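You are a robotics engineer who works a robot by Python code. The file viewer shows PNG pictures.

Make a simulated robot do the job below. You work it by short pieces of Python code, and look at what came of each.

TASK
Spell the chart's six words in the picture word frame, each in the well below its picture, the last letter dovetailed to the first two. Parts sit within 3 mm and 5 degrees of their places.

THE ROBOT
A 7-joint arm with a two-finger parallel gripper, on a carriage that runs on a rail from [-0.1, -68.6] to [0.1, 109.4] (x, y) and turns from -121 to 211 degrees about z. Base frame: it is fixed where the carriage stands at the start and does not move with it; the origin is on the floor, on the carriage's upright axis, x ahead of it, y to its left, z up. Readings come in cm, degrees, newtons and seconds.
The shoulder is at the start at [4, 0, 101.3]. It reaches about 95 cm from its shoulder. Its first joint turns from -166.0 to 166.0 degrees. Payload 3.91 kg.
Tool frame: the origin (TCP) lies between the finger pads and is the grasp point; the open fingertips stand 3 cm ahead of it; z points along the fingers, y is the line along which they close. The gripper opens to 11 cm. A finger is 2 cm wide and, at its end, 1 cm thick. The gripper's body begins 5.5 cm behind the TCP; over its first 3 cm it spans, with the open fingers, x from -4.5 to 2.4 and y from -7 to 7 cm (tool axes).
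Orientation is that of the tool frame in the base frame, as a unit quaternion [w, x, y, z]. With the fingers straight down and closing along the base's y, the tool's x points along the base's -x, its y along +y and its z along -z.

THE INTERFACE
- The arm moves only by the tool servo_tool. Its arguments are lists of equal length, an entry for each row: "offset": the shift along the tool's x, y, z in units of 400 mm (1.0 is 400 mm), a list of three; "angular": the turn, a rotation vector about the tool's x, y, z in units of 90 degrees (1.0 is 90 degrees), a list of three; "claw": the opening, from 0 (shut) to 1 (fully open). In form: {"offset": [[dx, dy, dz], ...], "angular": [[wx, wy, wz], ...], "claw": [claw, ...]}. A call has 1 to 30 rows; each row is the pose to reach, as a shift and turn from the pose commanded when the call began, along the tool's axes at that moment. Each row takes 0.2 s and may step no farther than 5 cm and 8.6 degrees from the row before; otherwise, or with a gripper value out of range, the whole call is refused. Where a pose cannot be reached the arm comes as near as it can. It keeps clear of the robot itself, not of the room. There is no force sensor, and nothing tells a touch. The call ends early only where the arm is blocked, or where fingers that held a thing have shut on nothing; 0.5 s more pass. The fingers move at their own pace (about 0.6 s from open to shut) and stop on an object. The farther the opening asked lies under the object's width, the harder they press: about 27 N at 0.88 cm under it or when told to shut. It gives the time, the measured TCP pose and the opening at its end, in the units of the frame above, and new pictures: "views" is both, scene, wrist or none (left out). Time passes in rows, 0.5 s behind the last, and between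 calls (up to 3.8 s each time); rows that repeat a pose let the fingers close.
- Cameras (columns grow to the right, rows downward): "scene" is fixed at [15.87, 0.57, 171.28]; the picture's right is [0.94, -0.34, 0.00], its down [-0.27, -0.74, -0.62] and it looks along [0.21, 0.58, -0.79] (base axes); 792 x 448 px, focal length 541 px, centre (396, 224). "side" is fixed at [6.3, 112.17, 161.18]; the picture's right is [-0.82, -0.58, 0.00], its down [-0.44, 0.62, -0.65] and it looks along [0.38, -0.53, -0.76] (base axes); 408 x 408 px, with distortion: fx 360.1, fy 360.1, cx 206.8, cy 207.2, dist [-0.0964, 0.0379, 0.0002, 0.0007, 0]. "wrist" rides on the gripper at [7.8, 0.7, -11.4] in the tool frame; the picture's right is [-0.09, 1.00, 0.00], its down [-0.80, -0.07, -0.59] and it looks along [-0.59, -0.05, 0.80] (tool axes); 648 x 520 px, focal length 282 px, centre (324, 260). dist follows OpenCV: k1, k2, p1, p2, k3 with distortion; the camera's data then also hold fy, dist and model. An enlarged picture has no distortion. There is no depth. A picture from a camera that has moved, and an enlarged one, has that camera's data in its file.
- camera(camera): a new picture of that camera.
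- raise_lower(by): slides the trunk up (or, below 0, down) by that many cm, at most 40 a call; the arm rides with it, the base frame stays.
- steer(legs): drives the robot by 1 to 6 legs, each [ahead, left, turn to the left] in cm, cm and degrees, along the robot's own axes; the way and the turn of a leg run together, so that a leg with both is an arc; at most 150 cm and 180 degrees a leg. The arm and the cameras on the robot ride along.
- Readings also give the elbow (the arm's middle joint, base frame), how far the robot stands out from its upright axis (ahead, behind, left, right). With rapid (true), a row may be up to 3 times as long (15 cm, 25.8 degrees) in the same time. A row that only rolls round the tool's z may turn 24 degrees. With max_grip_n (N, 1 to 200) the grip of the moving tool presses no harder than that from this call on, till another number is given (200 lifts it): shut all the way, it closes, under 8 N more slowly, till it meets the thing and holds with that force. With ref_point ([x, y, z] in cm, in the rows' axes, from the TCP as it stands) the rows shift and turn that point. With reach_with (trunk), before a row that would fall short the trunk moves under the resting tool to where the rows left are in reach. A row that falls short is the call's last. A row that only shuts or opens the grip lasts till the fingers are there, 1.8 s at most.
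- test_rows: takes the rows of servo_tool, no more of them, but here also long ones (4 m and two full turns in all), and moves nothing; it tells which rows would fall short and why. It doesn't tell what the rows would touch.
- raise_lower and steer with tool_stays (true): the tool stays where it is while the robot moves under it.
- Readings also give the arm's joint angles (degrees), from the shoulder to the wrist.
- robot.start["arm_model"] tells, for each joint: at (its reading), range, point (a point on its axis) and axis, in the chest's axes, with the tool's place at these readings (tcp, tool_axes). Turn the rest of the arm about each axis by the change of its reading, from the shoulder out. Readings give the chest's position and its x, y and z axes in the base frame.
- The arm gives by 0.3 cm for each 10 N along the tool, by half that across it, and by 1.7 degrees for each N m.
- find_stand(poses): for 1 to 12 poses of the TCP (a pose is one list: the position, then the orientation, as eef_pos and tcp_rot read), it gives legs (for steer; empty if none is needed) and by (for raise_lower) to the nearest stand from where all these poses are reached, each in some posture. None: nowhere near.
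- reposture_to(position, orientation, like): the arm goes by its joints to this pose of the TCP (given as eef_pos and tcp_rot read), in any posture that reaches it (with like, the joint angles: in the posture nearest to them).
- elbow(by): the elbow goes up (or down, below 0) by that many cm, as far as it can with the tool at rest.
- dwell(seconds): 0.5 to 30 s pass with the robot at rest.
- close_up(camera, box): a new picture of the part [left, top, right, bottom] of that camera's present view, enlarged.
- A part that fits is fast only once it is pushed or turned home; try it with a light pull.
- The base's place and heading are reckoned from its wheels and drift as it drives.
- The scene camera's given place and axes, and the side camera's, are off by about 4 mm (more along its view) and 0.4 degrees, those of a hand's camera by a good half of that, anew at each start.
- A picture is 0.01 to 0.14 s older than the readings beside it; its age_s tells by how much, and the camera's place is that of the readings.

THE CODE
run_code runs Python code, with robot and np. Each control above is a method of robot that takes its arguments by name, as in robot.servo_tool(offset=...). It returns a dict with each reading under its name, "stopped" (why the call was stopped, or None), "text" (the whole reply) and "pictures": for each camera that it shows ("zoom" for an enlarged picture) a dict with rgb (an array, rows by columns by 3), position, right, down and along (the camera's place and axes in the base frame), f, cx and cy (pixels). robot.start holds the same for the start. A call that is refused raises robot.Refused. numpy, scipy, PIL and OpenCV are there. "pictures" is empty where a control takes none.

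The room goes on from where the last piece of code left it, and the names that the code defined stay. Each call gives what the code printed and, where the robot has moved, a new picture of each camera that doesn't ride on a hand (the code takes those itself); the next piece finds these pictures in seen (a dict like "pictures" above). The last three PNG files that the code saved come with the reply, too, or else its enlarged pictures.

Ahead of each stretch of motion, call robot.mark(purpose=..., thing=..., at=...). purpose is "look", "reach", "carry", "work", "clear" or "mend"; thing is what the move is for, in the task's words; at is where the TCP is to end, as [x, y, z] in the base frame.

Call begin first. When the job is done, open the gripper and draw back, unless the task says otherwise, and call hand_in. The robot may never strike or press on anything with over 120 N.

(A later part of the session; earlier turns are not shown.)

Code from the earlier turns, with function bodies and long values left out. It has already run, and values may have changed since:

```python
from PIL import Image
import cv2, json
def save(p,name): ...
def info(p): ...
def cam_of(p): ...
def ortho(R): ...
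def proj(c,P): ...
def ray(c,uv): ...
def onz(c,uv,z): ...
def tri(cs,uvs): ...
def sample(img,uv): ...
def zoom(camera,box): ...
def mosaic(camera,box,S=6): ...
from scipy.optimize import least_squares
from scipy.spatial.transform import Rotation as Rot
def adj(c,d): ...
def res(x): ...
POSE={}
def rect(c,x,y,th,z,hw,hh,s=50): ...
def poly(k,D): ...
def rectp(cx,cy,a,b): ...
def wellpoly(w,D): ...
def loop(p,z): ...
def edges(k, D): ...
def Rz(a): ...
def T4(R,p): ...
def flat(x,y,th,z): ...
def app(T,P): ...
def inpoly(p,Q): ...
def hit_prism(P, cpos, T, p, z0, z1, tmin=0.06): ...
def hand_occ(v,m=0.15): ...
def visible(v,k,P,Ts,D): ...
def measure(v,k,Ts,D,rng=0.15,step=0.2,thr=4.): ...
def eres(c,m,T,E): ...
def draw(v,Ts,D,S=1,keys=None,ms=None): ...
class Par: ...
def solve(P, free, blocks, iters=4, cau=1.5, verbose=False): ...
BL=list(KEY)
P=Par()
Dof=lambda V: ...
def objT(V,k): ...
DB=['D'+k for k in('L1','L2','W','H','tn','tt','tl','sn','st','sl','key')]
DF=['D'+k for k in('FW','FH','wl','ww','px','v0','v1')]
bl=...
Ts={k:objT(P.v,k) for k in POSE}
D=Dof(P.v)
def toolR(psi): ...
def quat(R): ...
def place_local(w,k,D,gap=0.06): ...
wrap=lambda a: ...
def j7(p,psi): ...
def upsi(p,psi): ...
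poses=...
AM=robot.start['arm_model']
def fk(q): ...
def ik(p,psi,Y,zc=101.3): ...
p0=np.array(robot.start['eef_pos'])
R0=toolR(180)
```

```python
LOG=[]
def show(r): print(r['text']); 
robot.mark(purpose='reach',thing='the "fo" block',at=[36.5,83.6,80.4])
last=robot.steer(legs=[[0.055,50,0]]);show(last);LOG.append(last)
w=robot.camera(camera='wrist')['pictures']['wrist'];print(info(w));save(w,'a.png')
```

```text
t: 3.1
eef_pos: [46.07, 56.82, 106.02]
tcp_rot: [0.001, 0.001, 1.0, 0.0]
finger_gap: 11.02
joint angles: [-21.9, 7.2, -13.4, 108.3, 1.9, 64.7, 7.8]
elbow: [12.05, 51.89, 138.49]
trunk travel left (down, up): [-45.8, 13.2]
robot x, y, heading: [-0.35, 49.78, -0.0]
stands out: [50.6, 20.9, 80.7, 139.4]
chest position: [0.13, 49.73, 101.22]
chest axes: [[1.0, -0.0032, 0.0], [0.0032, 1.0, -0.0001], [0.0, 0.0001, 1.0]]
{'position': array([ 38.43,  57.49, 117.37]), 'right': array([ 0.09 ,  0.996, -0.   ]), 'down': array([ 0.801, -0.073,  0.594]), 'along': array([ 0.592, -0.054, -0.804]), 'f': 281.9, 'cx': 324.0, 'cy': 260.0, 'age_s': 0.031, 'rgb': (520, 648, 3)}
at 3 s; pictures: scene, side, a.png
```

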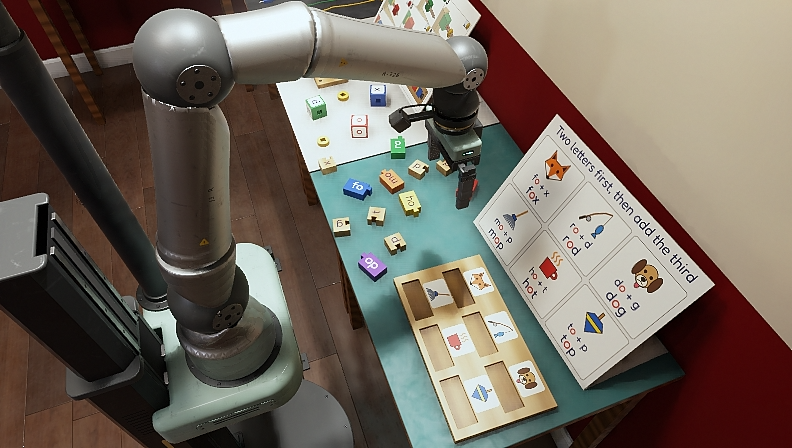

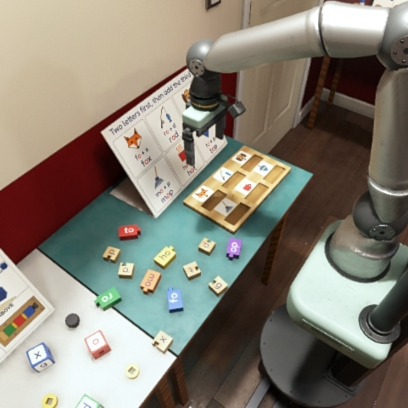

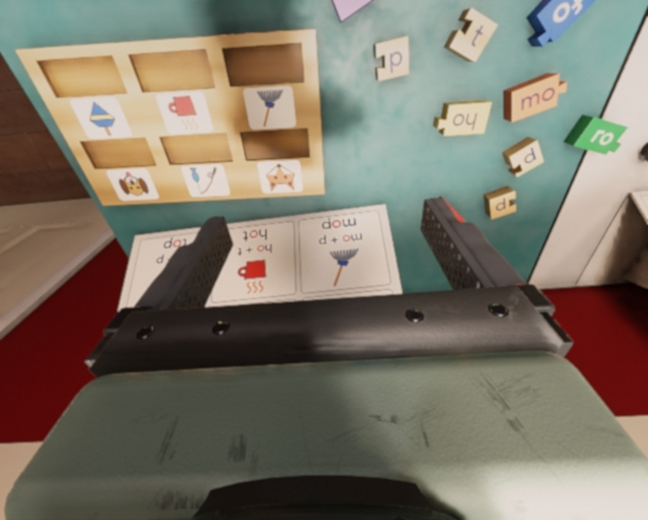

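```python
lib=r'''
def wtiles(boxes): return [zoom('wrist',b) for b in boxes]
def Tcam(c): return T4(c['R'].T,c['pos'])
def withT(c,T):
    c=dict(c);c['R']=T[:3,:3].T;c['pos']=T[:3,3];return c
def dT(d): return T4(Rot.from_rotvec(np.radians(d[3:6])).as_matrix(),d[:3])
def vecT(T): return np.r_[T[:3,3],np.degrees(Rot.from_matrix(T[:3,:3]).as_rotvec())]
def Tread(r):
    q=r['tcp_rot'];return T4(Rot.from_quat([q[1],q[2],q[3],q[0]]).as_matrix(),r['eef_pos'])
inv=np.linalg.inv
def desc(T):
    # x y z yaw, lean of the z axis (degrees, toward base x and y)
    return np.r_[T[:3,3],np.degrees(np.arctan2(T[1,0],T[0,0])),np.degrees(T[0,2]),np.degrees(T[1,2])]
def locate(tiles,Tc,Ts,D,keys,gap,HE,rngs=(.6,.35,.2,.1,.07)):
    Q=Par();Q.add('c',np.zeros(6),[1,1,1,2,2,2])
    for rng in rngs:
        bl=[];ms=[];Tn=Tc@dT(Q.v['c'])
        for t in tiles:
            v=dict(name='wrist',cam=withT(t,Tn),tool=Tn@inv(HE),gap=gap,sig=1.2)
            for k in keys:
                m=measure(v,k,Ts,D,rng,thr=2.5)
                if m is None: continue
                E=edges(k,D);ms.append((t,m))
                bl.append((lambda V,t=t,m=m,k=k,E=E:eres(withT(t,Tc@dT(V['c'])),m,Ts[k],E)/max(.02,rng/4),['c'],True,.2))
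        sd=solve(Q,['c'],bl,4)
    r=np.concatenate([b[0](Q.v) for b in bl])*.2
    return Tc@dT(Q.v['c']),ms,np.median(abs(r)),len(r),sd['c']
'''
open('lib2.py','w').write(lib);exec(lib)
HE0=inv(Tread(robot.start))@Tcam(cam_of(robot.start['pictures']['wrist']));print(HE0)
t1=wtiles([[0,0,240,192.6],[110,20,350,212.6],[320,0,560,192.6],[408,40,648,232.6]])
print(inv(Tread(last))@Tcam(t1[0]))
HE0[:3,3]=[7.77,.7,-11.4]
Tc,ms,e,n,sd=locate(t1,Tcam(t1[0]),Ts,D,list(Ts),11.02,HE0);print(vecT(inv(Tcam(t1[0]))@Tc),Tc[:3,3]-t1[0]['pos'],e,n,sd)
ST=[dict(read=last,tiles=t1,Tc=Tc,ms=ms,cmd=None)]
Image.fromarray(np.vstack([np.hstack([draw(dict(name='wrist',cam=withT(t,Tc),tool=Tc@inv(HE0),gap=11),Ts,D) for t in t1[i:i+2]]) for i in(0,2)])).save('a.png')
FT=wtiles([[170,195,278,281.7],[380,180,488,266.7]]);FS=zoom('scene',[392,140,524,214.7]);FD=zoom('side',[170,110,238,178])
def tips(g): return np.array([(x,s*g/2,3) for s in(-1,1) for x in(1,-1)])
def mk(c,Pw,S):
    im=cv2.resize(c['img'],None,fx=S,fy=S,interpolation=cv2.INTER_CUBIC);im=(255*(im/255.)**.7).astype(np.uint8)
    for u in proj(c,Pw): cv2.circle(im,(int(u[0]*S),int(u[1]*S)),3,(255,0,255),1)
    return im
Image.fromarray(np.hstack([mk(withT(t,HE0),tips(11.02),1.5) for t in FT])).save('b.png')
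Tt=Tc@inv(HE0);print(desc(Tt),desc(Tread(last)))
a=mk(adj(FS,P.v['scene']),app(Tt,tips(11.02)),2)[:816,300:1200];b=mk(adj(FD,P.v['side']),app(Tt,tips(11.02)),2)
Image.fromarray(np.hstack([a,b])).save('c.png')
```

```text
[[ -0.088  -0.801  -0.592   7.72 ]
 [  0.996  -0.072  -0.051   0.727]
 [ -0.002  -0.595   0.804 -11.471]
 [  0.      0.      0.      1.   ]]
[[ -0.088  -0.802  -0.59    7.619]
 [  0.996  -0.071  -0.053   0.655]
 [  0.     -0.593   0.805 -11.365]
 [  0.      0.      0.      1.   ]]
[ 0.316 -0.145 -0.448  0.063 -0.01   0.168] [-0.352  0.35   0.274] 0.12758002949790007 2454 [0.01  0.019 0.009 0.028 0.009 0.006]
[ 45.827  57.103 106.233 179.748  -0.088  -0.013] [ 46.07   56.82  106.02  179.885   0.115  -0.   ]
at 3 s; pictures: a.png, b.png, c.png
```

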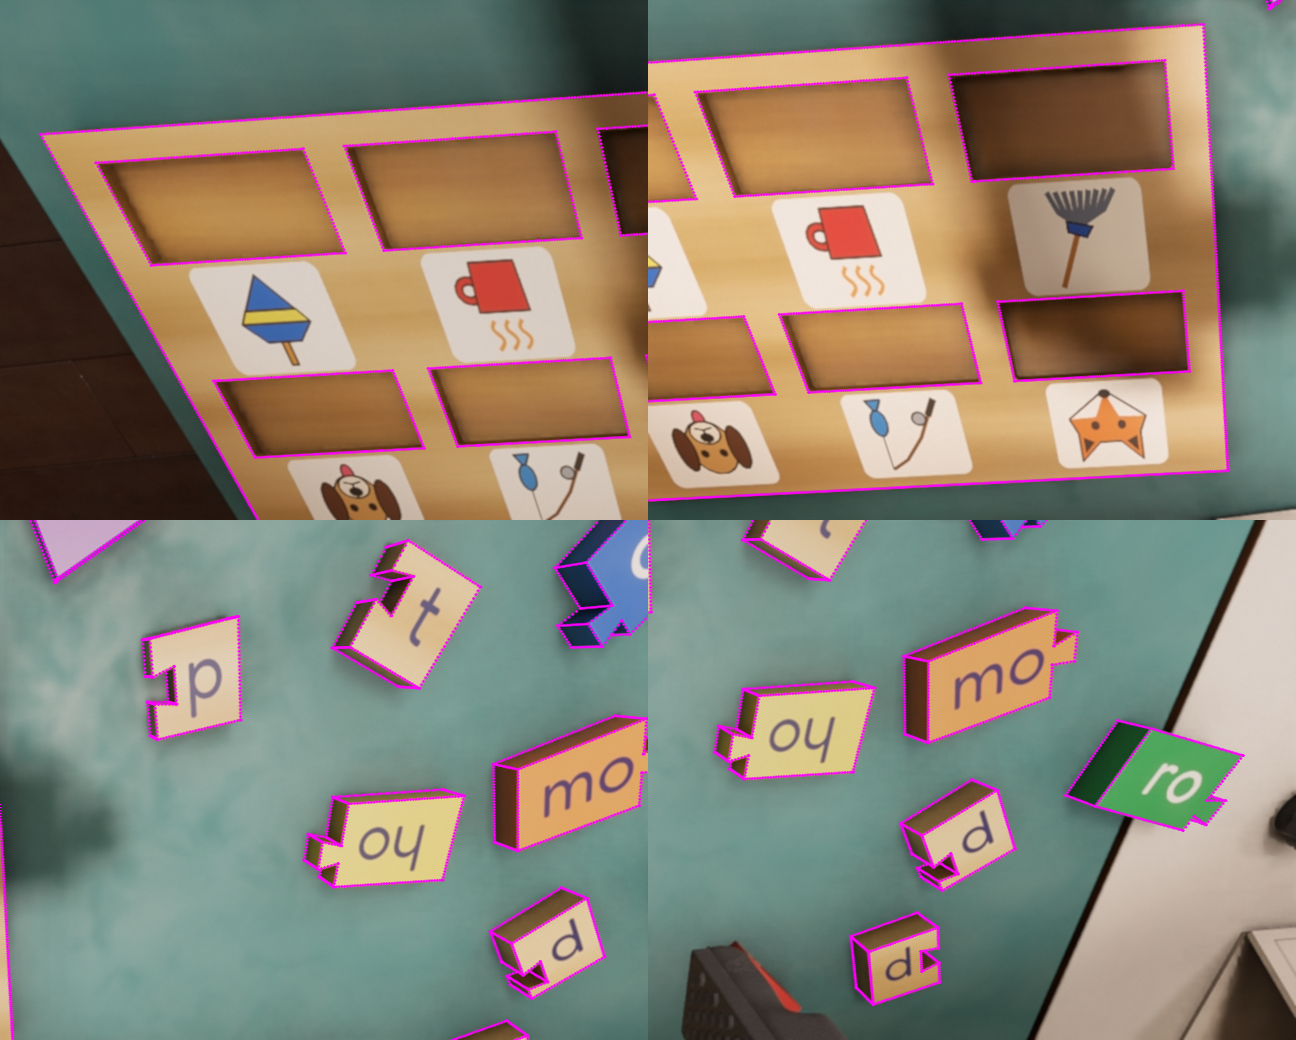

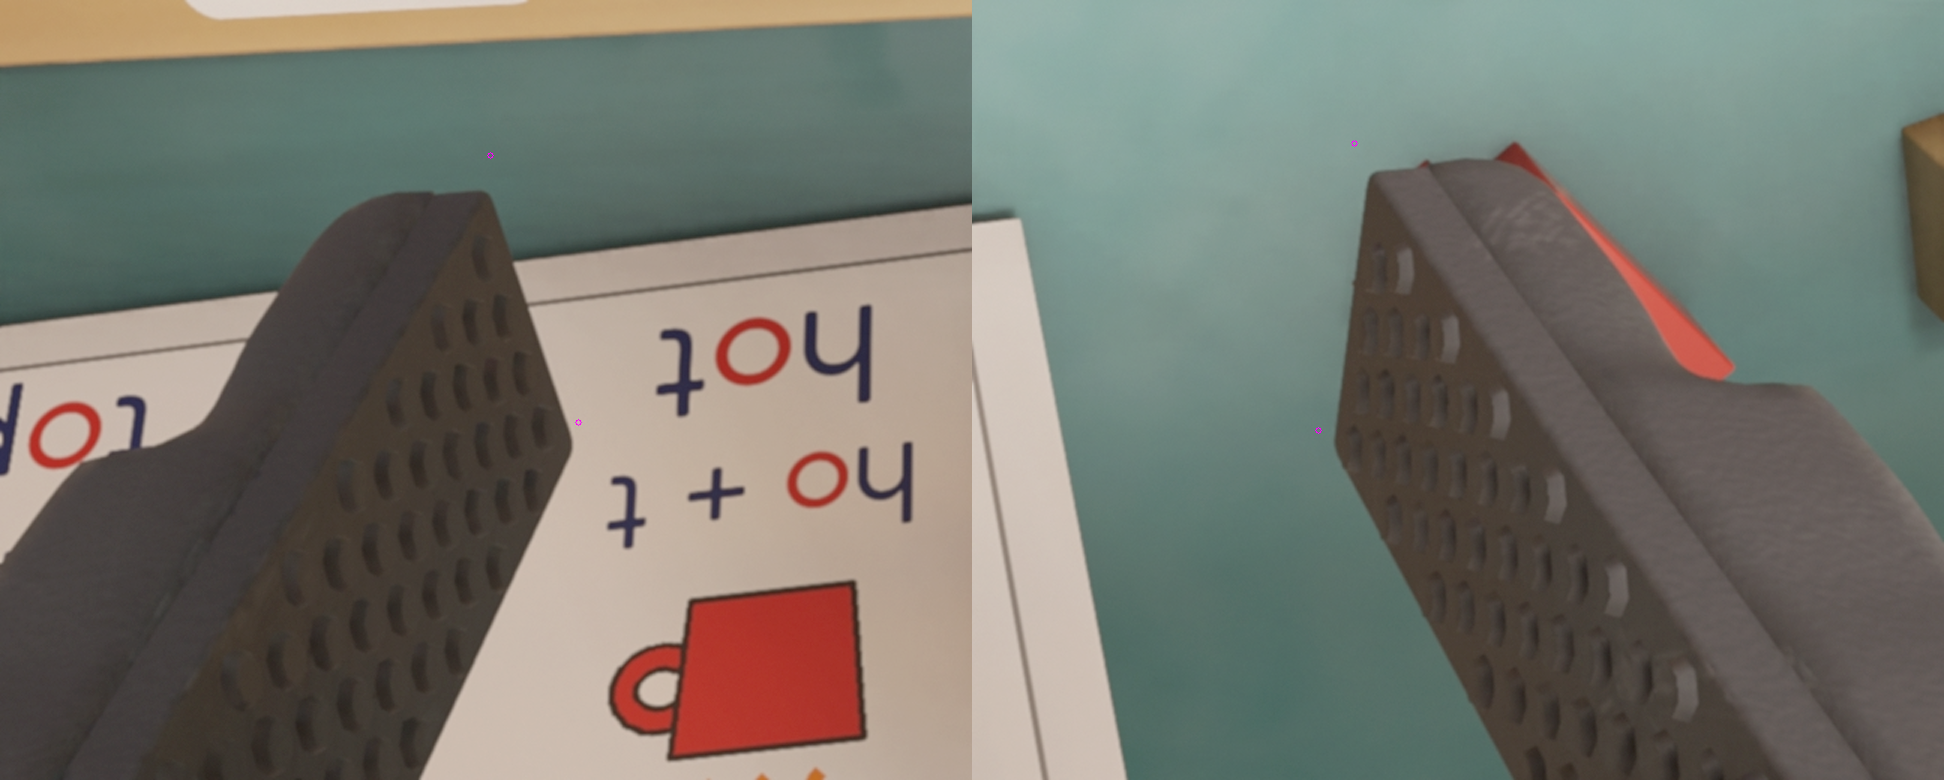

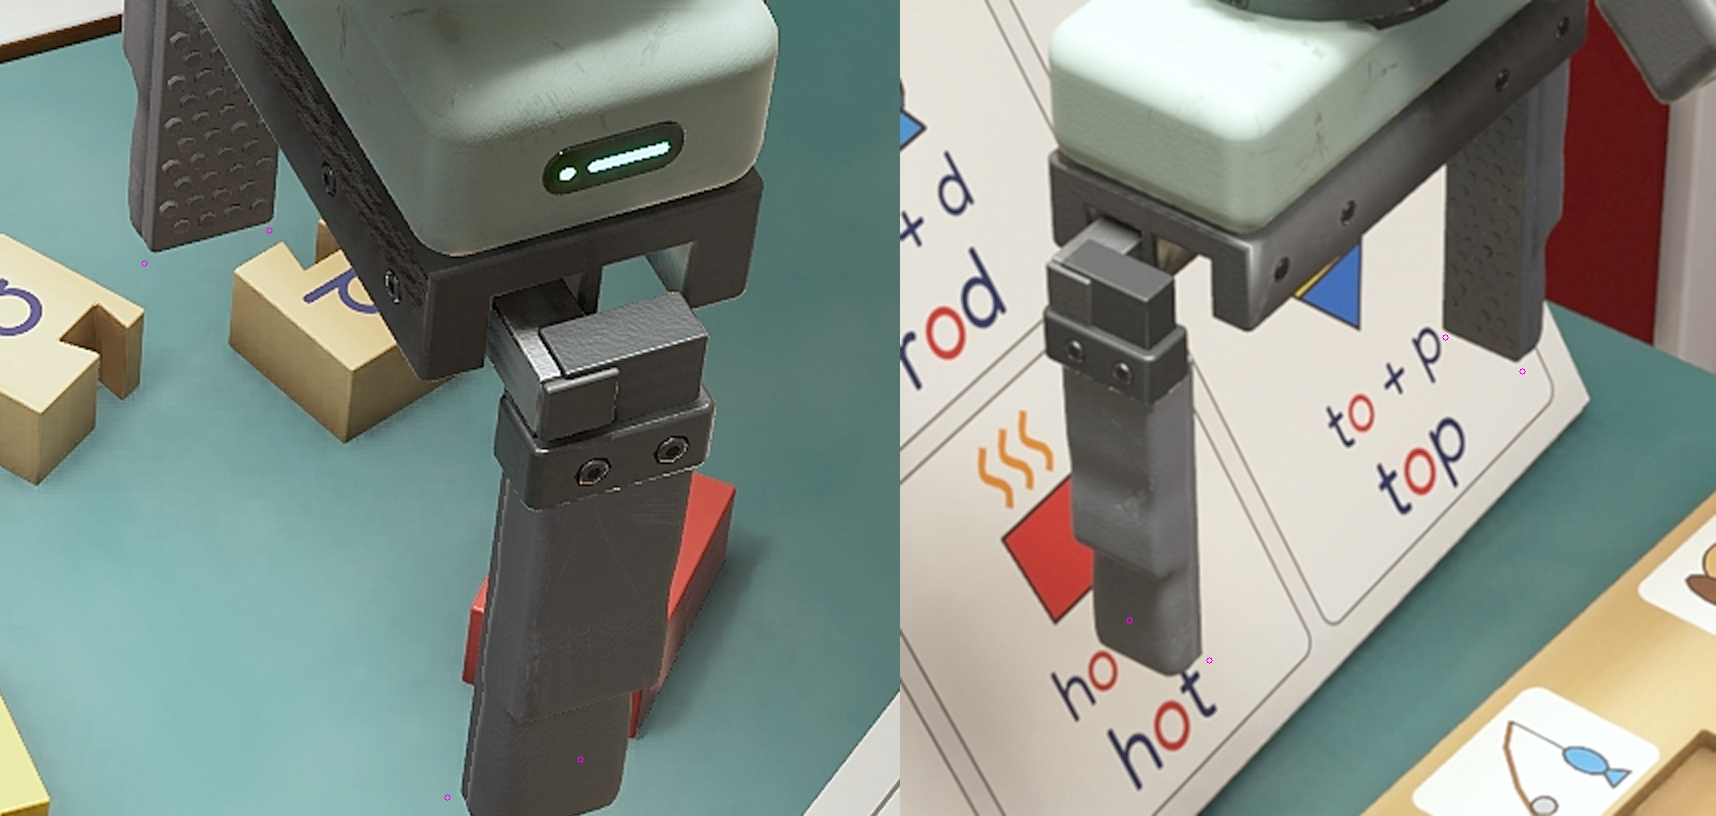

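```python
BL0=list(bl)   # fixed-camera measurements of the untouched table
P.add('he',np.zeros(6),[.2,.2,.25,.25,.25,.25]);P.add('pad',[1,3,0],[.05,.04,.04]);P.add('drift',np.zeros(3),[.1,.5,.2])
HE=lambda V:HE0@dT(V['he'])
def tipsV(V,g): return np.array([(x*V['pad'][0],s*(g/2+V['pad'][2]),V['pad'][1]) for s in(-1,1) for x in(1,-1)])
EX=[]
EX.append((lambda V:(np.r_[proj(withT(FT[0],HE(V)),tipsV(V,11.02)[:2]),proj(withT(FT[1],HE(V)),tipsV(V,11.02)[2:])]-np.array([(488,191),(574,447),(398,172),(362,448)])/1.5).ravel()/1.5,['he','pad'],False,1))
EX.append((lambda V:(proj(adj(FS,V['scene']),app(stT(V,0),tipsV(V,11.02)[2:]))-np.array([(453,252),(575,220)])/2).ravel()/1.,['scene','st0','pad'],False,1))
EX.append((lambda V:(proj(adj(FD,V['side']),app(stT(V,0),tipsV(V,11.02)[:2]))-np.array([(620,362),(544,331)])/2).ravel()/1.,['side','st0','pad'],False,1))
def stT(V,i): return ST[i]['T0']@dT(V['st%d'%i])
def add_station(i):
    s=ST[i];n='st%d'%i;s['T0']=Tread(s['read']);P.add(n,vecT(inv(s['T0'])@s['Tc']@inv(HE(P.v))),[.07,.07,.07,.12,.12,.12],0)
    s['bl']=[(lambda V,t=t,m=m:eres(withT(t,stT(V,i)@HE(V)),m,objT(V,m['k']),edges(m['k'],Dof(V)))/.02,[n,'he',m['k'],'zf','zb']+(DF if m['k']=='frame' else DB),True,.15) for t,m in s['ms'] if m['k'] in s.get('fresh',POSE)]
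    s['bl'].append((lambda V:vecT(inv(Tcam(s['tiles'][0]))@stT(V,i)@HE0)/np.array([.1,.1,.1,.12,.12,.12]),[n],False,1))
P.sg['scene'][:3]=[.35,.5,.4];P.sg['side'][:3]=[.35,.5,.4]
def ba():
    global D
    sd=solve(P,list(P.v),BL0+EX+[b for s in ST for b in s['bl']],3);D=Dof(P.v)
    for k in('scene','side','he','pad','frame','zf','zb','DW','DH','Dww','Dwl'): print(k,P.v[k],sd[k])
    for i in range(len(ST)): print('st',i,P.v['st%d'%i])
add_station(0);ba();print([e[0](P.v) for e in EX])
Ts={k:objT(P.v,k) for k in POSE};print(P.v['fo'])
```

```text
scene [ 0.069 -0.299 -0.011  0.279  0.028 -0.161] [0.138 0.179 0.192 0.021 0.022 0.094]
side [ 0.161 -0.323 -0.504  0.153  0.11   0.248] [0.152 0.179 0.166 0.02  0.024 0.094]
he [-0.025 -0.136  0.026  0.108 -0.042  0.13 ] [0.029 0.034 0.061 0.083 0.088 0.059]
pad [0.966 2.991 0.051] [0.008 0.039 0.021]
frame [ 45.027  39.542 -92.263] [0.069 0.077 0.094]
zf [77.649] [0.121]
zb [78.072] [0.12]
DW [3.57] [0.01]
DH [2.127] [0.007]
Dww [3.796] [0.011]
Dwl [9.013] [0.026]
st 0 [-0.037 -0.01   0.005  0.058  0.095  0.007]
[array([-0.154, -0.547, -0.052, -0.134, -0.333,  0.215, -0.087,  0.408]), array([-0.247,  0.047, -1.038, -0.044]), array([-1.321,  0.509, -0.785, -0.786])]
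[ 36.628  83.368 -43.913]
at 3 s; pictures: none, as the robot has not moved
```

```python
lib=r'''
def lean(lx,ly): return Rot.from_rotvec(np.radians([ly,-lx,0])).as_matrix()
def cmdT(c): return T4(lean(c[4],c[5])@toolR(c[3]),c[:3])
def curve(pts,rad):
    pts=[np.array(p,float) for p in pts];out=[pts[0][None]];t=np.linspace(0,1,150)[1:,None]
    for i in range(1,len(pts)-1):
        a,b,c=pts[i-1],pts[i],pts[i+1];la,lc=np.linalg.norm(a-b),np.linalg.norm(c-b);ra,rc=rad[i-1]
        p=b+(a-b)/la*min(ra,la*(1 if i==1 else .5));q=b+(c-b)/lc*min(rc,lc*(1 if i==len(pts)-2 else .5));s=out[-1][-1]
        out+=[s+(p-s)*t,(1-t)**2*p+2*t*(1-t)*b+t*t*q]
    s=out[-1][-1];out.append(s+(pts[-1]-s)*t);X=np.concatenate(out)
    L=np.r_[0,np.cumsum(np.linalg.norm(np.diff(X,axis=0),axis=1))];s=np.linspace(0,L[-1],1500)
    return s,np.stack([np.interp(s,L,X[:,k]) for k in range(3)],1)
def ramp(u,e=.12):
    u=np.clip(u,0,1);return np.where(u<e,u*u/(2*e),np.where(u>1-e,1-e-(1-u)**2/(2*e),u-e/2))/(1-e)
def plan(c0,c1,via=(),rad=(),g0=None,g1=None,turn=(0,0),vmax=4.2,acc=1.1,gturn=None):
    s,X=curve([c0[:3],*via,c1[:3]],rad);L=s[-1];u=ramp((s-turn[0])/(L-turn[0]-turn[1]))
    gt=gturn or turn;ug=ramp((s-gt[0])/(L-gt[0]-gt[1]))
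    C=np.c_[X,c0[3:]+(c1[3:]-c0[3:])*u[:,None],g0+(g1-g0)*ug]
    m=(s[1:]+s[:-1])/2;v=np.minimum(vmax,np.sqrt(2*acc*np.minimum(m,L-m)))
    t=np.r_[0,np.cumsum(np.maximum(np.diff(s)/v,abs(np.diff(C[:,3]))/8.45))];N=max(2,int(np.ceil(t[-1])));tt=np.linspace(0,t[-1],N+1)[1:]
    return np.stack([np.interp(tt,t,C[:,k]) for k in range(7)],1)
def rows_of(rows):
    Ti=inv(cmdT(CMD));V=np.array([vecT(Ti@cmdT(r[:6])) for r in rows])
    # keep the rotation vector continuous past half a turn
    for i in range(1,len(V)):
        n=np.linalg.norm(V[i,3:])
        if n>90 and V[i,3:]@V[i-1,3:]<0: V[i,3:]*=(n-360)/n
    return dict(offset=(V[:,:3]/40).tolist(),angular=(V[:,3:]/90).tolist(),claw=[float(np.clip(r[6]/11,0,1)) for r in rows])
def go(rows,**kw):
    global CMD,GRIP,last
    rows=np.array(rows);assert len(rows)<=30,len(rows)
    last=robot.servo_tool(**rows_of(rows),**kw);CMD=rows[-1,:6].copy();GRIP=rows[-1,6];last['cmd']=CMD.copy();LOG.append(last)
    d=desc(Tread(last));e=d-CMD;e[3]=wrap(e[3])
    print(len(rows),'rows t',last['t'],'cmd',CMD,'read-cmd',e,'gap',last['finger_gap'],'q',last['joint angles'],'trunk',last['trunk travel left (down, up)'],'stopped',last['stopped'])
    if last['stopped']: raise RuntimeError(last['text'])
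    return last
def near(a,ref): return ref+wrap(a-ref)
def wv(t,Tc,gap): return dict(name='wrist',cam=withT(t,Tc),tool=Tc@inv(HE(P.v)),gap=gap,sig=1.2)
def grid(ims,n=2):
    ims=list(ims)
    while len(ims)%n: ims.append(np.zeros_like(ims[0]))
    return np.vstack([np.hstack(ims[i:i+n]) for i in range(0,len(ims),n)])
'''
open('lib3.py','w').write(lib);exec(lib)
Y=49.8
CMD=desc(stT(P.v,0));CMD[3]=near(CMD[3],180);CMD[4:]=0;GRIP=11.;print(CMD)
GD=0.95
zg=P.v['zb'][0]-GD+3
c1=np.r_[P.v['fo'][:2],zg+3.5,P.v['fo'][2]+180,0,0]
rows=plan(CMD,c1,[c1[:3]+[0,0,7]],[(14,6)],11,5.6,turn=(0,3));print(rows)
tr=robot.test_rows(**rows_of(rows));print(tr['text'])
assert 'every row' in tr['text']
robot.mark(purpose='reach',thing='the "fo" block',at=[float(c1[0]),float(c1[1]),float(zg)])
go(rows)
save(robot.camera(camera='wrist')['pictures']['wrist'],'a.png')
```

```text
[ 46.107  56.81  106.015 179.879   0.      0.   ]
[[ 45.933  57.297 105.733 179.818   0.      0.     10.993]
 [ 45.453  58.641 104.954 179.025   0.      0.     10.895]
 [ 44.668  60.842 103.678 175.835   0.      0.     10.501]
 [ 43.579  63.894 101.909 170.516   0.      0.      9.845]
 [ 42.375  67.266  99.955 164.638   0.      0.      9.121]
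 [ 41.171  70.638  98.001 158.76    0.      0.      8.396]
 [ 39.977  73.986  96.001 152.882   0.      0.      7.671]
 [ 38.831  77.196  93.763 147.004   0.      0.      6.946]
 [ 37.779  80.144  91.153 141.126   0.      0.      6.221]
 [ 37.001  82.324  88.29  136.7     0.      0.      5.676]
 [ 36.669  83.252  85.83  136.087   0.      0.      5.6  ]
 [ 36.628  83.368  84.213 136.087   0.      0.      5.6  ]
 [ 36.628  83.368  83.622 136.087   0.      0.      5.6  ]]
every row is in reach
13 rows t 6.2 cmd [ 36.628  83.368  83.622 136.087   0.      0.   ] read-cmd [-0.098 -0.108  0.148 -0.136  0.063 -0.149] gap 5.69 q [-50.3, 31.5, -5.3, 113.9, 4.6, 34.9, 86.0] trunk [-45.8, 13.2] stopped None
at 6 s; pictures: scene, side, a.png
```

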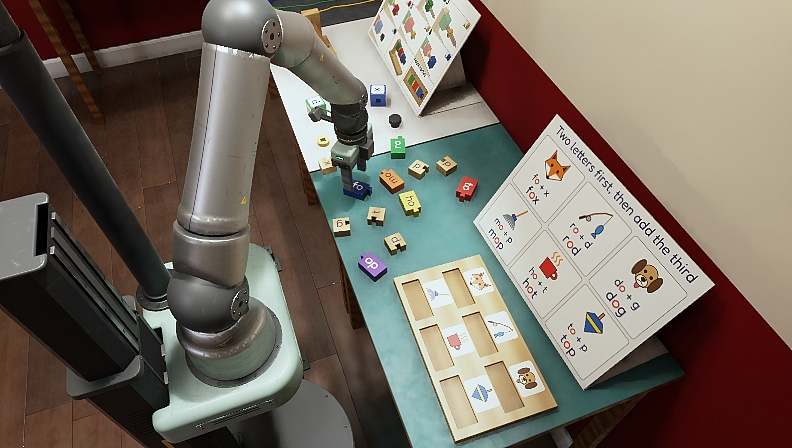

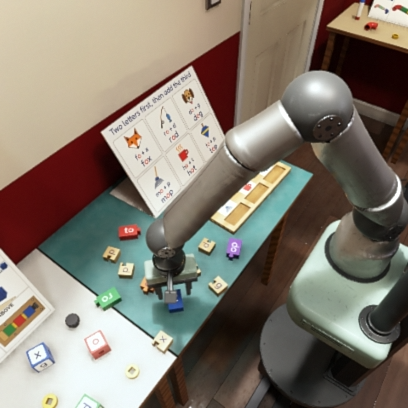

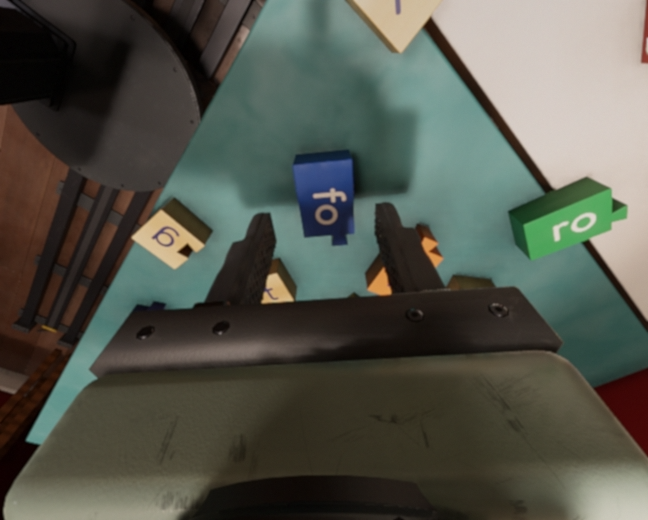

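```python
TB=[[205,110,445,302.6],[0,110,240,302.6],[408,100,648,292.6],[110,0,350,192.6],[300,0,540,192.6]]
def station(keys,fresh=None,boxes=TB,add=True,pic='a.png'):
    t=wtiles(boxes);g=last['finger_gap'];H=HE(P.v)
    Tc,ms,e,n,sd=locate(t,Tread(last)@H,Ts,D,keys,g,H,rngs=(.35,.2,.1,.07))
    s=dict(read=last,tiles=t,Tc=Tc,ms=ms,cmd=CMD.copy(),fresh=fresh or keys)
    d=desc(Tc@inv(H))-CMD;d[3]=wrap(d[3]);print('seen-cmd',d,'res mm',round(e,2),n,sd)
    if pic: Image.fromarray(grid([draw(wv(x,Tc,g),Ts,D) for x in t],3)).save(pic)
    if add: ST.append(s);add_station(len(ST)-1)
    return s
s=station(BL);ba();Ts={k:objT(P.v,k) for k in POSE}
print('tool in block',desc(inv(Ts['fo'])@stT(P.v,1)),desc(stT(P.v,1))-CMD,desc(stT(P.v,0)))
```

```text
seen-cmd [-0.07  -0.114  0.121 -0.085  0.017 -0.279] res mm 0.09 615 [0.012 0.034 0.007 0.096 0.027 0.017]
scene [ 0.07  -0.229 -0.058  0.275  0.027 -0.187] [0.115 0.135 0.148 0.02  0.021 0.076]
side [ 0.219 -0.368 -0.547  0.154  0.107  0.225] [0.097 0.099 0.133 0.02  0.024 0.076]
he [-0.019 -0.143  0.036  0.088 -0.061  0.121] [0.023 0.032 0.057 0.072 0.071 0.055]
pad [0.966 2.99  0.048] [0.008 0.039 0.019]
frame [ 45.02   39.556 -92.288] [0.062 0.068 0.076]
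zf [77.692] [0.075]
zb [78.114] [0.074]
DW [3.567] [0.007]
DH [2.125] [0.006]
Dww [3.793] [0.007]
Dwl [9.004] [0.017]
st 0 [-0.037 -0.015 -0.007  0.038  0.107  0.027]
st 1 [-0.068  0.006 -0.01   0.097  0.009 -0.031]
tool in block [  0.036  -0.134   5.665 179.938   0.14   -0.16 ] [-0.045 -0.15   0.157 -0.105 -0.011 -0.213] [ 46.107  56.805 106.027 179.858   0.007  -0.038]
at 6 s; pictures: a.png
```

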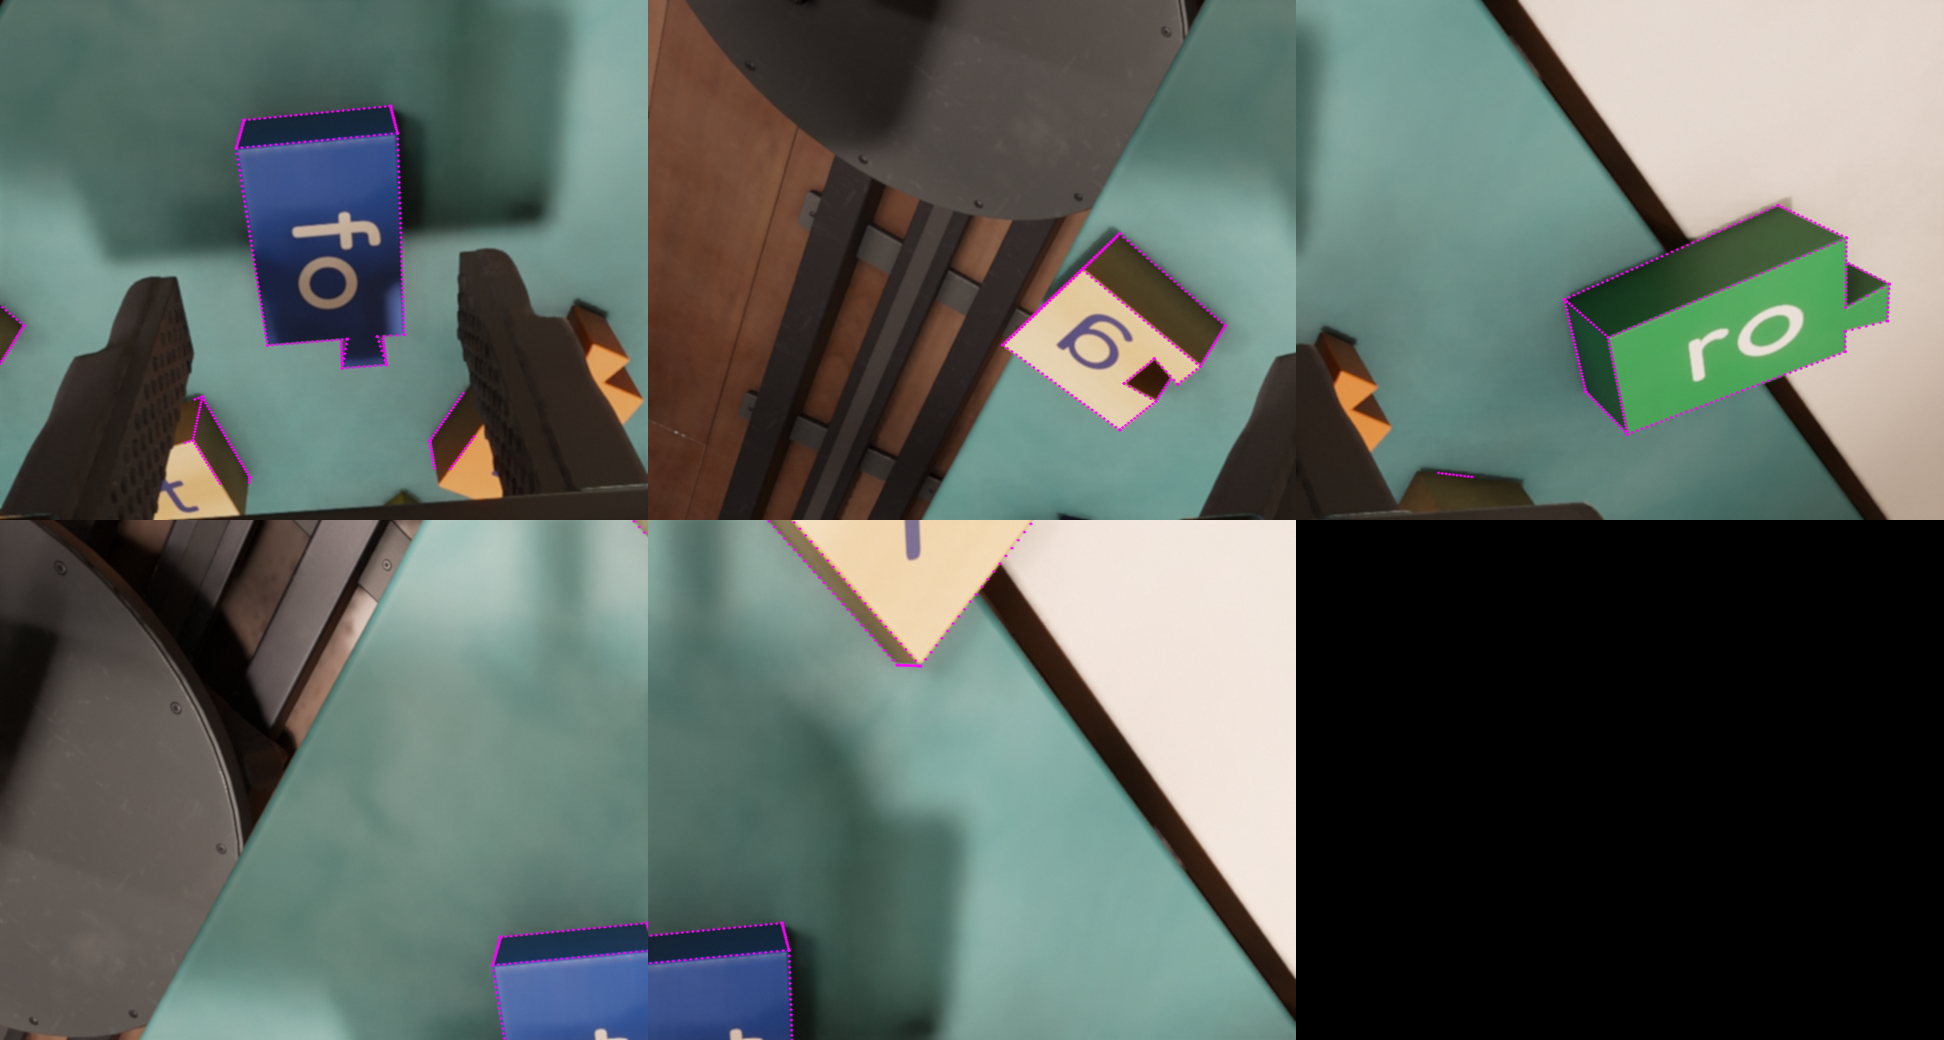

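```python
lib=r'''
def line(c0,c1,fr,g,frxy=None):
    R=np.array([np.r_[c0+(c1-c0)*f,g] for f in fr])
    if frxy is not None:
        for r,f in zip(R,frxy): r[[0,1,3,4,5]]=(c0+(c1-c0)*f)[[0,1,3,4,5]]
    return R
def fixed_zoom(name,Pw):
    b=robot.start['pictures'][name];c=cam_of(b);H,W=b['rgb'].shape[:2];u=proj(adj(c,P.v[name]),Pw)[0]
    if name=='side':
        x=(u-[c['cx'],c['cy']])/c['f'];r2=x@x;u=x*(1-.0964*r2+.0379*r2*r2)*c['f']+[c['cx'],c['cy']]
    x0=np.clip(u[0]-W/12,0,W-W/6);y0=np.clip(u[1]-H/12,0,H-H/6)
    raw=zoom(name,[x0,y0,x0+W/6,y0+H/6])
    return dict(name=name,raw=raw,cam=adj(raw,P.v[name]),tool=Tread(last),gap=last['finger_gap'],sig=.8)
def fit_block(k,views,T0,sg=(.3,.3,.3,3,3,3),rngs=(.25,.15,.1,.07,.06)):
    Q=Par();Q.add('b',np.zeros(6),np.array(sg));E=edges(k,D);T2=dict(Ts)
    for rng in rngs:
        T2[k]=T0@dT(Q.v['b']);bl=[];tags=[]
        for v in views:
            m=measure(v,k,T2,D,rng,step=.12,thr=2.)
            if m is None: continue
            bl.append((lambda V,v=v,m=m:eres(v['cam'],m,T0@dT(V['b']),E)/max(.02,rng/4),['b'],True,.2));tags.append(v['name'])
        sd=solve(Q,['b'],bl,4)
    return T0@dT(Q.v['b']),sd['b'],[(t,len(b[0](Q.v)),round(float(np.median(abs(b[0](Q.v))))*.2,2)) for t,b in zip(tags,bl)]
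def pad_to(im,h,w):
    s=min(h/im.shape[0],w/im.shape[1]);im=cv2.resize(im,None,fx=s,fy=s,interpolation=cv2.INTER_CUBIC)[:h,:w];o=np.zeros((h,w,3),np.uint8);o[:im.shape[0],:im.shape[1]]=im;return o
'''
open('lib4.py','w').write(lib);exec(lib)
zg=P.v['zb'][0]-GD+3
c1=np.r_[P.v['fo'][:2]+[.03,.08],zg-.08,P.v['fo'][2]+180,0,0]
rows=line(CMD,c1,[.25,.65,.92,1],5.6,[.5,1,1,1]);rows=np.vstack([rows,np.r_[c1,0]])
go(rows,max_grip_n=16)
s=station([k for k in BL if k!='fo'],add=False)
Tb,sd,q=fit_block('fo',[wv(s['tiles'][0],s['Tc'],last['finger_gap']),fixed_zoom('scene',Ts['fo'][:3,3]),fixed_zoom('side',Ts['fo'][:3,3])],Ts['fo'])
Tt=s['Tc']@inv(HE(P.v));print('block moved',vecT(inv(Ts['fo'])@Tb),sd,q);print('tool in block',desc(inv(Tb)@Tt));GR=inv(Tt)@Tb
```

```text
5 rows t 8.4 cmd [ 36.681  83.419  80.084 136.043   0.      0.   ] read-cmd [-0.131  0.041  0.016 -0.093  0.127 -0.298] gap 3.5 q [-50.1, 36.1, -4.8, 113.8, 5.2, 30.5, 85.6] trunk [-45.8, 13.2] stopped None
seen-cmd [-0.086  0.002  0.055  0.008 -0.083 -0.156] res mm 0.08 324 [0.019 0.051 0.007 0.168 0.043 0.018]
block moved [ 0.015  0.011  0.022  0.401  0.582 -0.192] [0.004 0.006 0.009 0.3   0.192 0.103] [('wrist', 160, 0.06), ('scene', 158, 0.09)]
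tool in block [  -0.133    0.023    2.001 -179.798    0.632   -0.57 ]
at 8 s; pictures: scene, side, a.png
```

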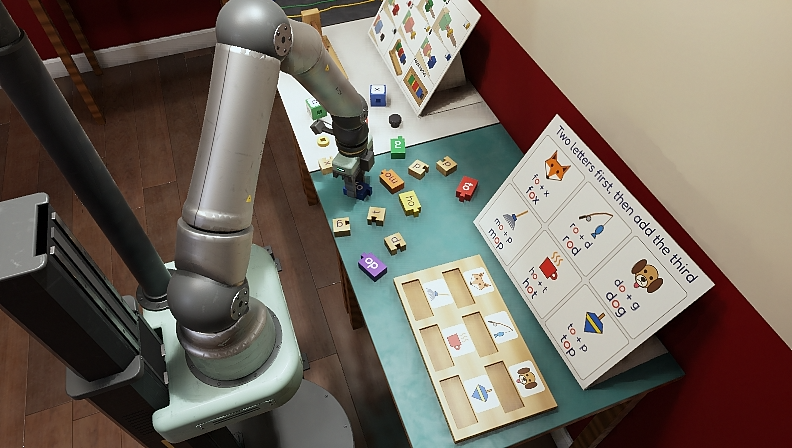

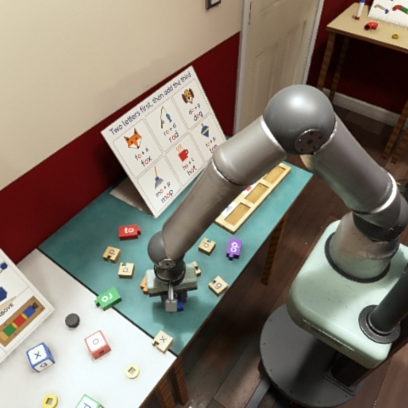

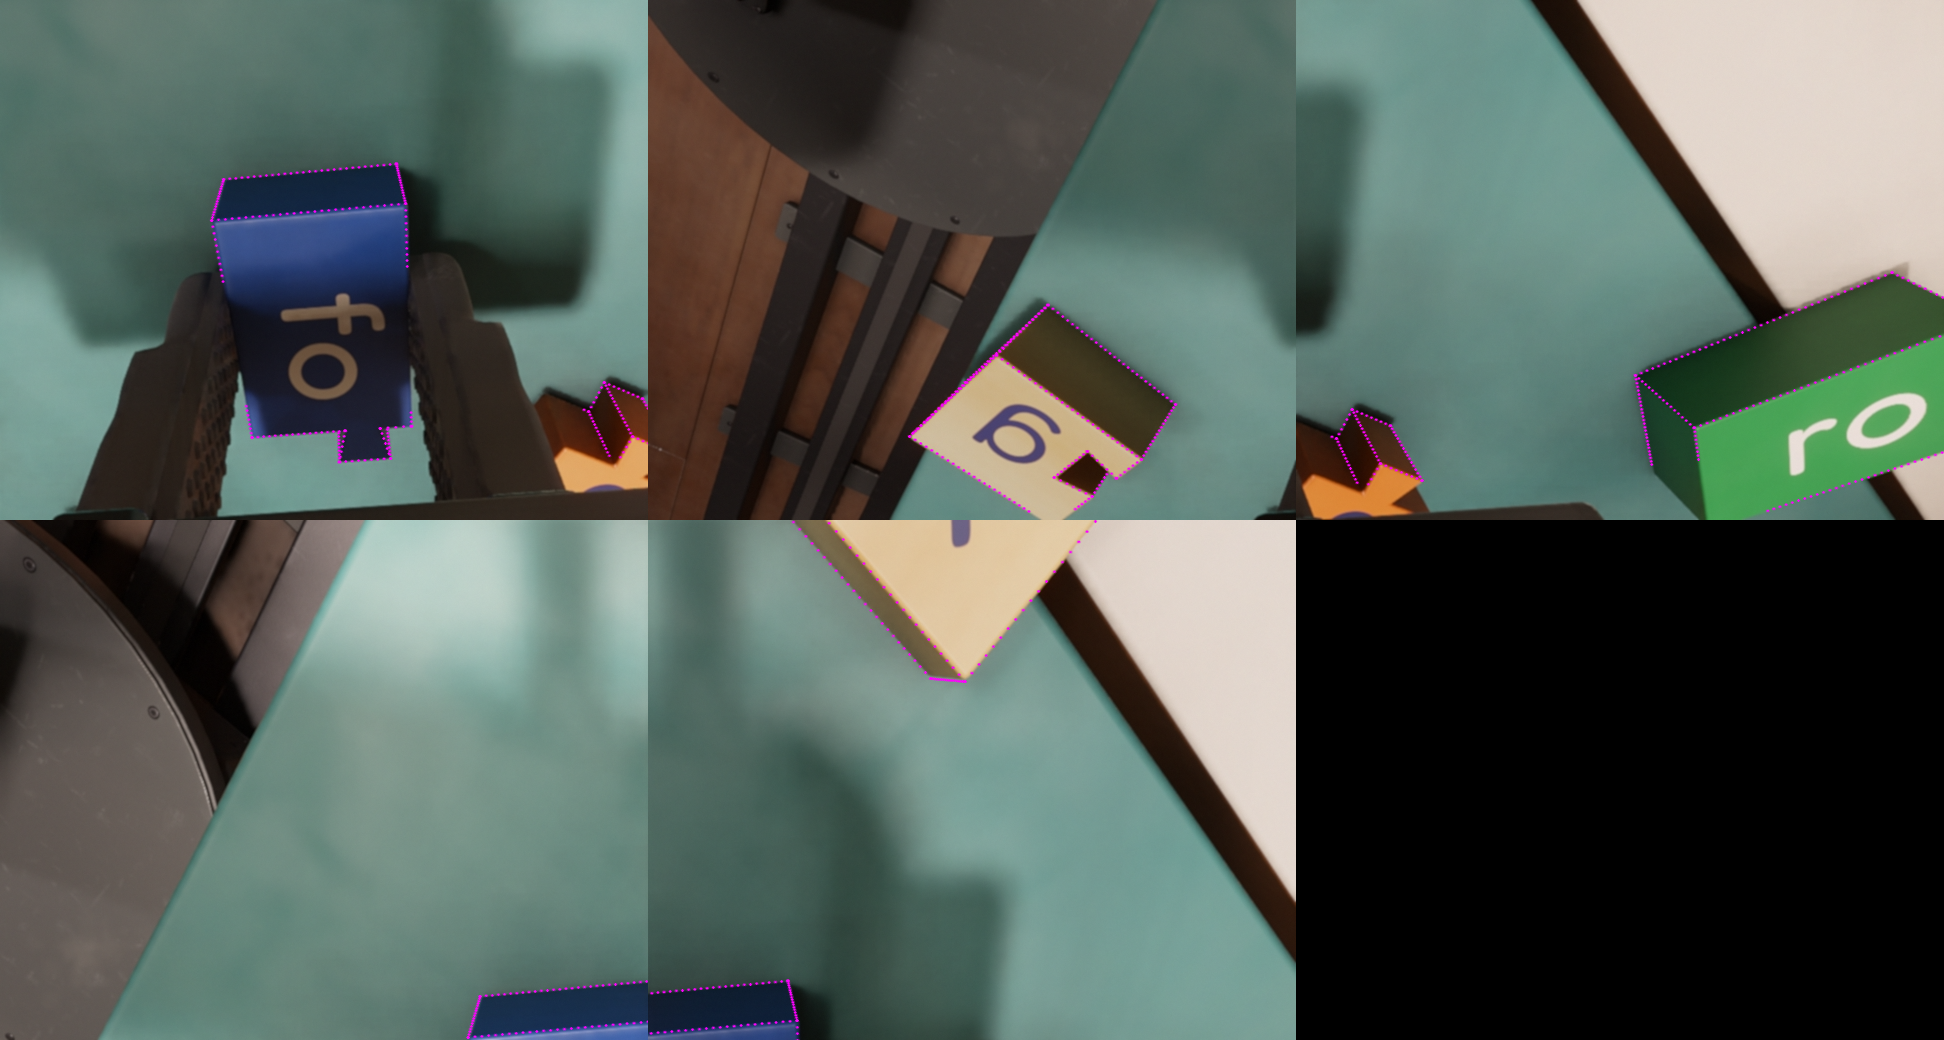

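```python
lib=r'''
def target(w,k): return Ts['frame']@T4(np.eye(3),place_local(w,k,D,0.08)+[0,0,D['H']-WD])
def tool_cmd(Tb,GR,ref):
    c=desc(Tb@inv(GR));c[3]=near(c[3],ref);c[4:]=0;return c
def level(T): return flat(T[0,3],T[1,3],desc(T)[3],T[2,3])
def arc(c1,g0,g1,zt=88.,via=(),turn=(1.5,2.5),gturn=None):
    return plan(CMD,c1,[np.r_[CMD[:2],zt],*via,np.r_[c1[:2],zt]],[(zt-CMD[2]-2.5,8)]+[(8,8)]*len(via)+[(8,max(1,zt-c1[2]-1.))],g0,g1,turn=turn,gturn=gturn)
def tested(rows):
    tr=robot.test_rows(**rows_of(rows))
    assert 'every row' in tr['text'],tr['text']
    return rows
'''
open('lib5.py','w').write(lib);exec(lib)
WD=0.9
GR=inv(Tt)@flat(Tb[0,3],Tb[1,3],desc(Tb)[3],P.v['zb'][0]);print(desc(inv(GR)))
c1=tool_cmd(target('fox','fo'),GR,88);zend=c1[2];c1[2]+=WD+.7
rows=tested(arc(c1,0,0));print(rows)
robot.mark(purpose='carry',thing='the "fo" block, to the well below the fox',at=[float(c1[0]),float(c1[1]),float(zend)])
go(rows)
Ts['fo']=Tread(last)@GR
s=station(['frame','p2','do'],add=False)
```

```text
[  -0.113    0.009    2.025 -179.803    0.049   -0.17 ]
[[ 36.681  83.419  80.683 136.043   0.      0.      0.   ]
 [ 36.681  83.419  82.326 135.956   0.      0.      0.   ]
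 [ 36.845  82.953  84.942 134.175   0.      0.      0.   ]
 [ 37.768  80.342  87.293 128.998   0.      0.      0.   ]
 [ 39.106  76.554  87.989 123.083   0.      0.      0.   ]
 [ 40.471  72.692  88.    117.169   0.      0.      0.   ]
 [ 41.836  68.83   88.    111.254   0.      0.      0.   ]
 [ 43.2    64.968  88.    105.34    0.      0.      0.   ]
 [ 44.565  61.106  88.     99.426   0.      0.      0.   ]
 [ 45.928  57.249  87.856  93.511   0.      0.      0.   ]
 [ 47.107  53.911  86.795  88.848   0.      0.      0.   ]
 [ 47.663  52.338  84.766  87.91    0.      0.      0.   ]
 [ 47.722  52.172  83.14   87.91    0.      0.      0.   ]
 [ 47.722  52.172  82.542  87.91    0.      0.      0.   ]]
14 rows t 11.7 cmd [47.722 52.172 82.542 87.91   0.     0.   ] read-cmd [ 0.118 -0.162  0.118 -0.179 -0.003 -0.162] gap 3.5 q [-18.8, 31.3, -18.6, 119.5, 18.1, 31.8, 79.2] trunk [-45.8, 13.2] stopped None
seen-cmd [ 0.184 -0.039  0.165 -0.048 -0.134 -0.054] res mm 0.05 329 [0.04  0.031 0.011 0.094 0.094 0.053]
at 12 s; pictures: scene, side, a.png
```

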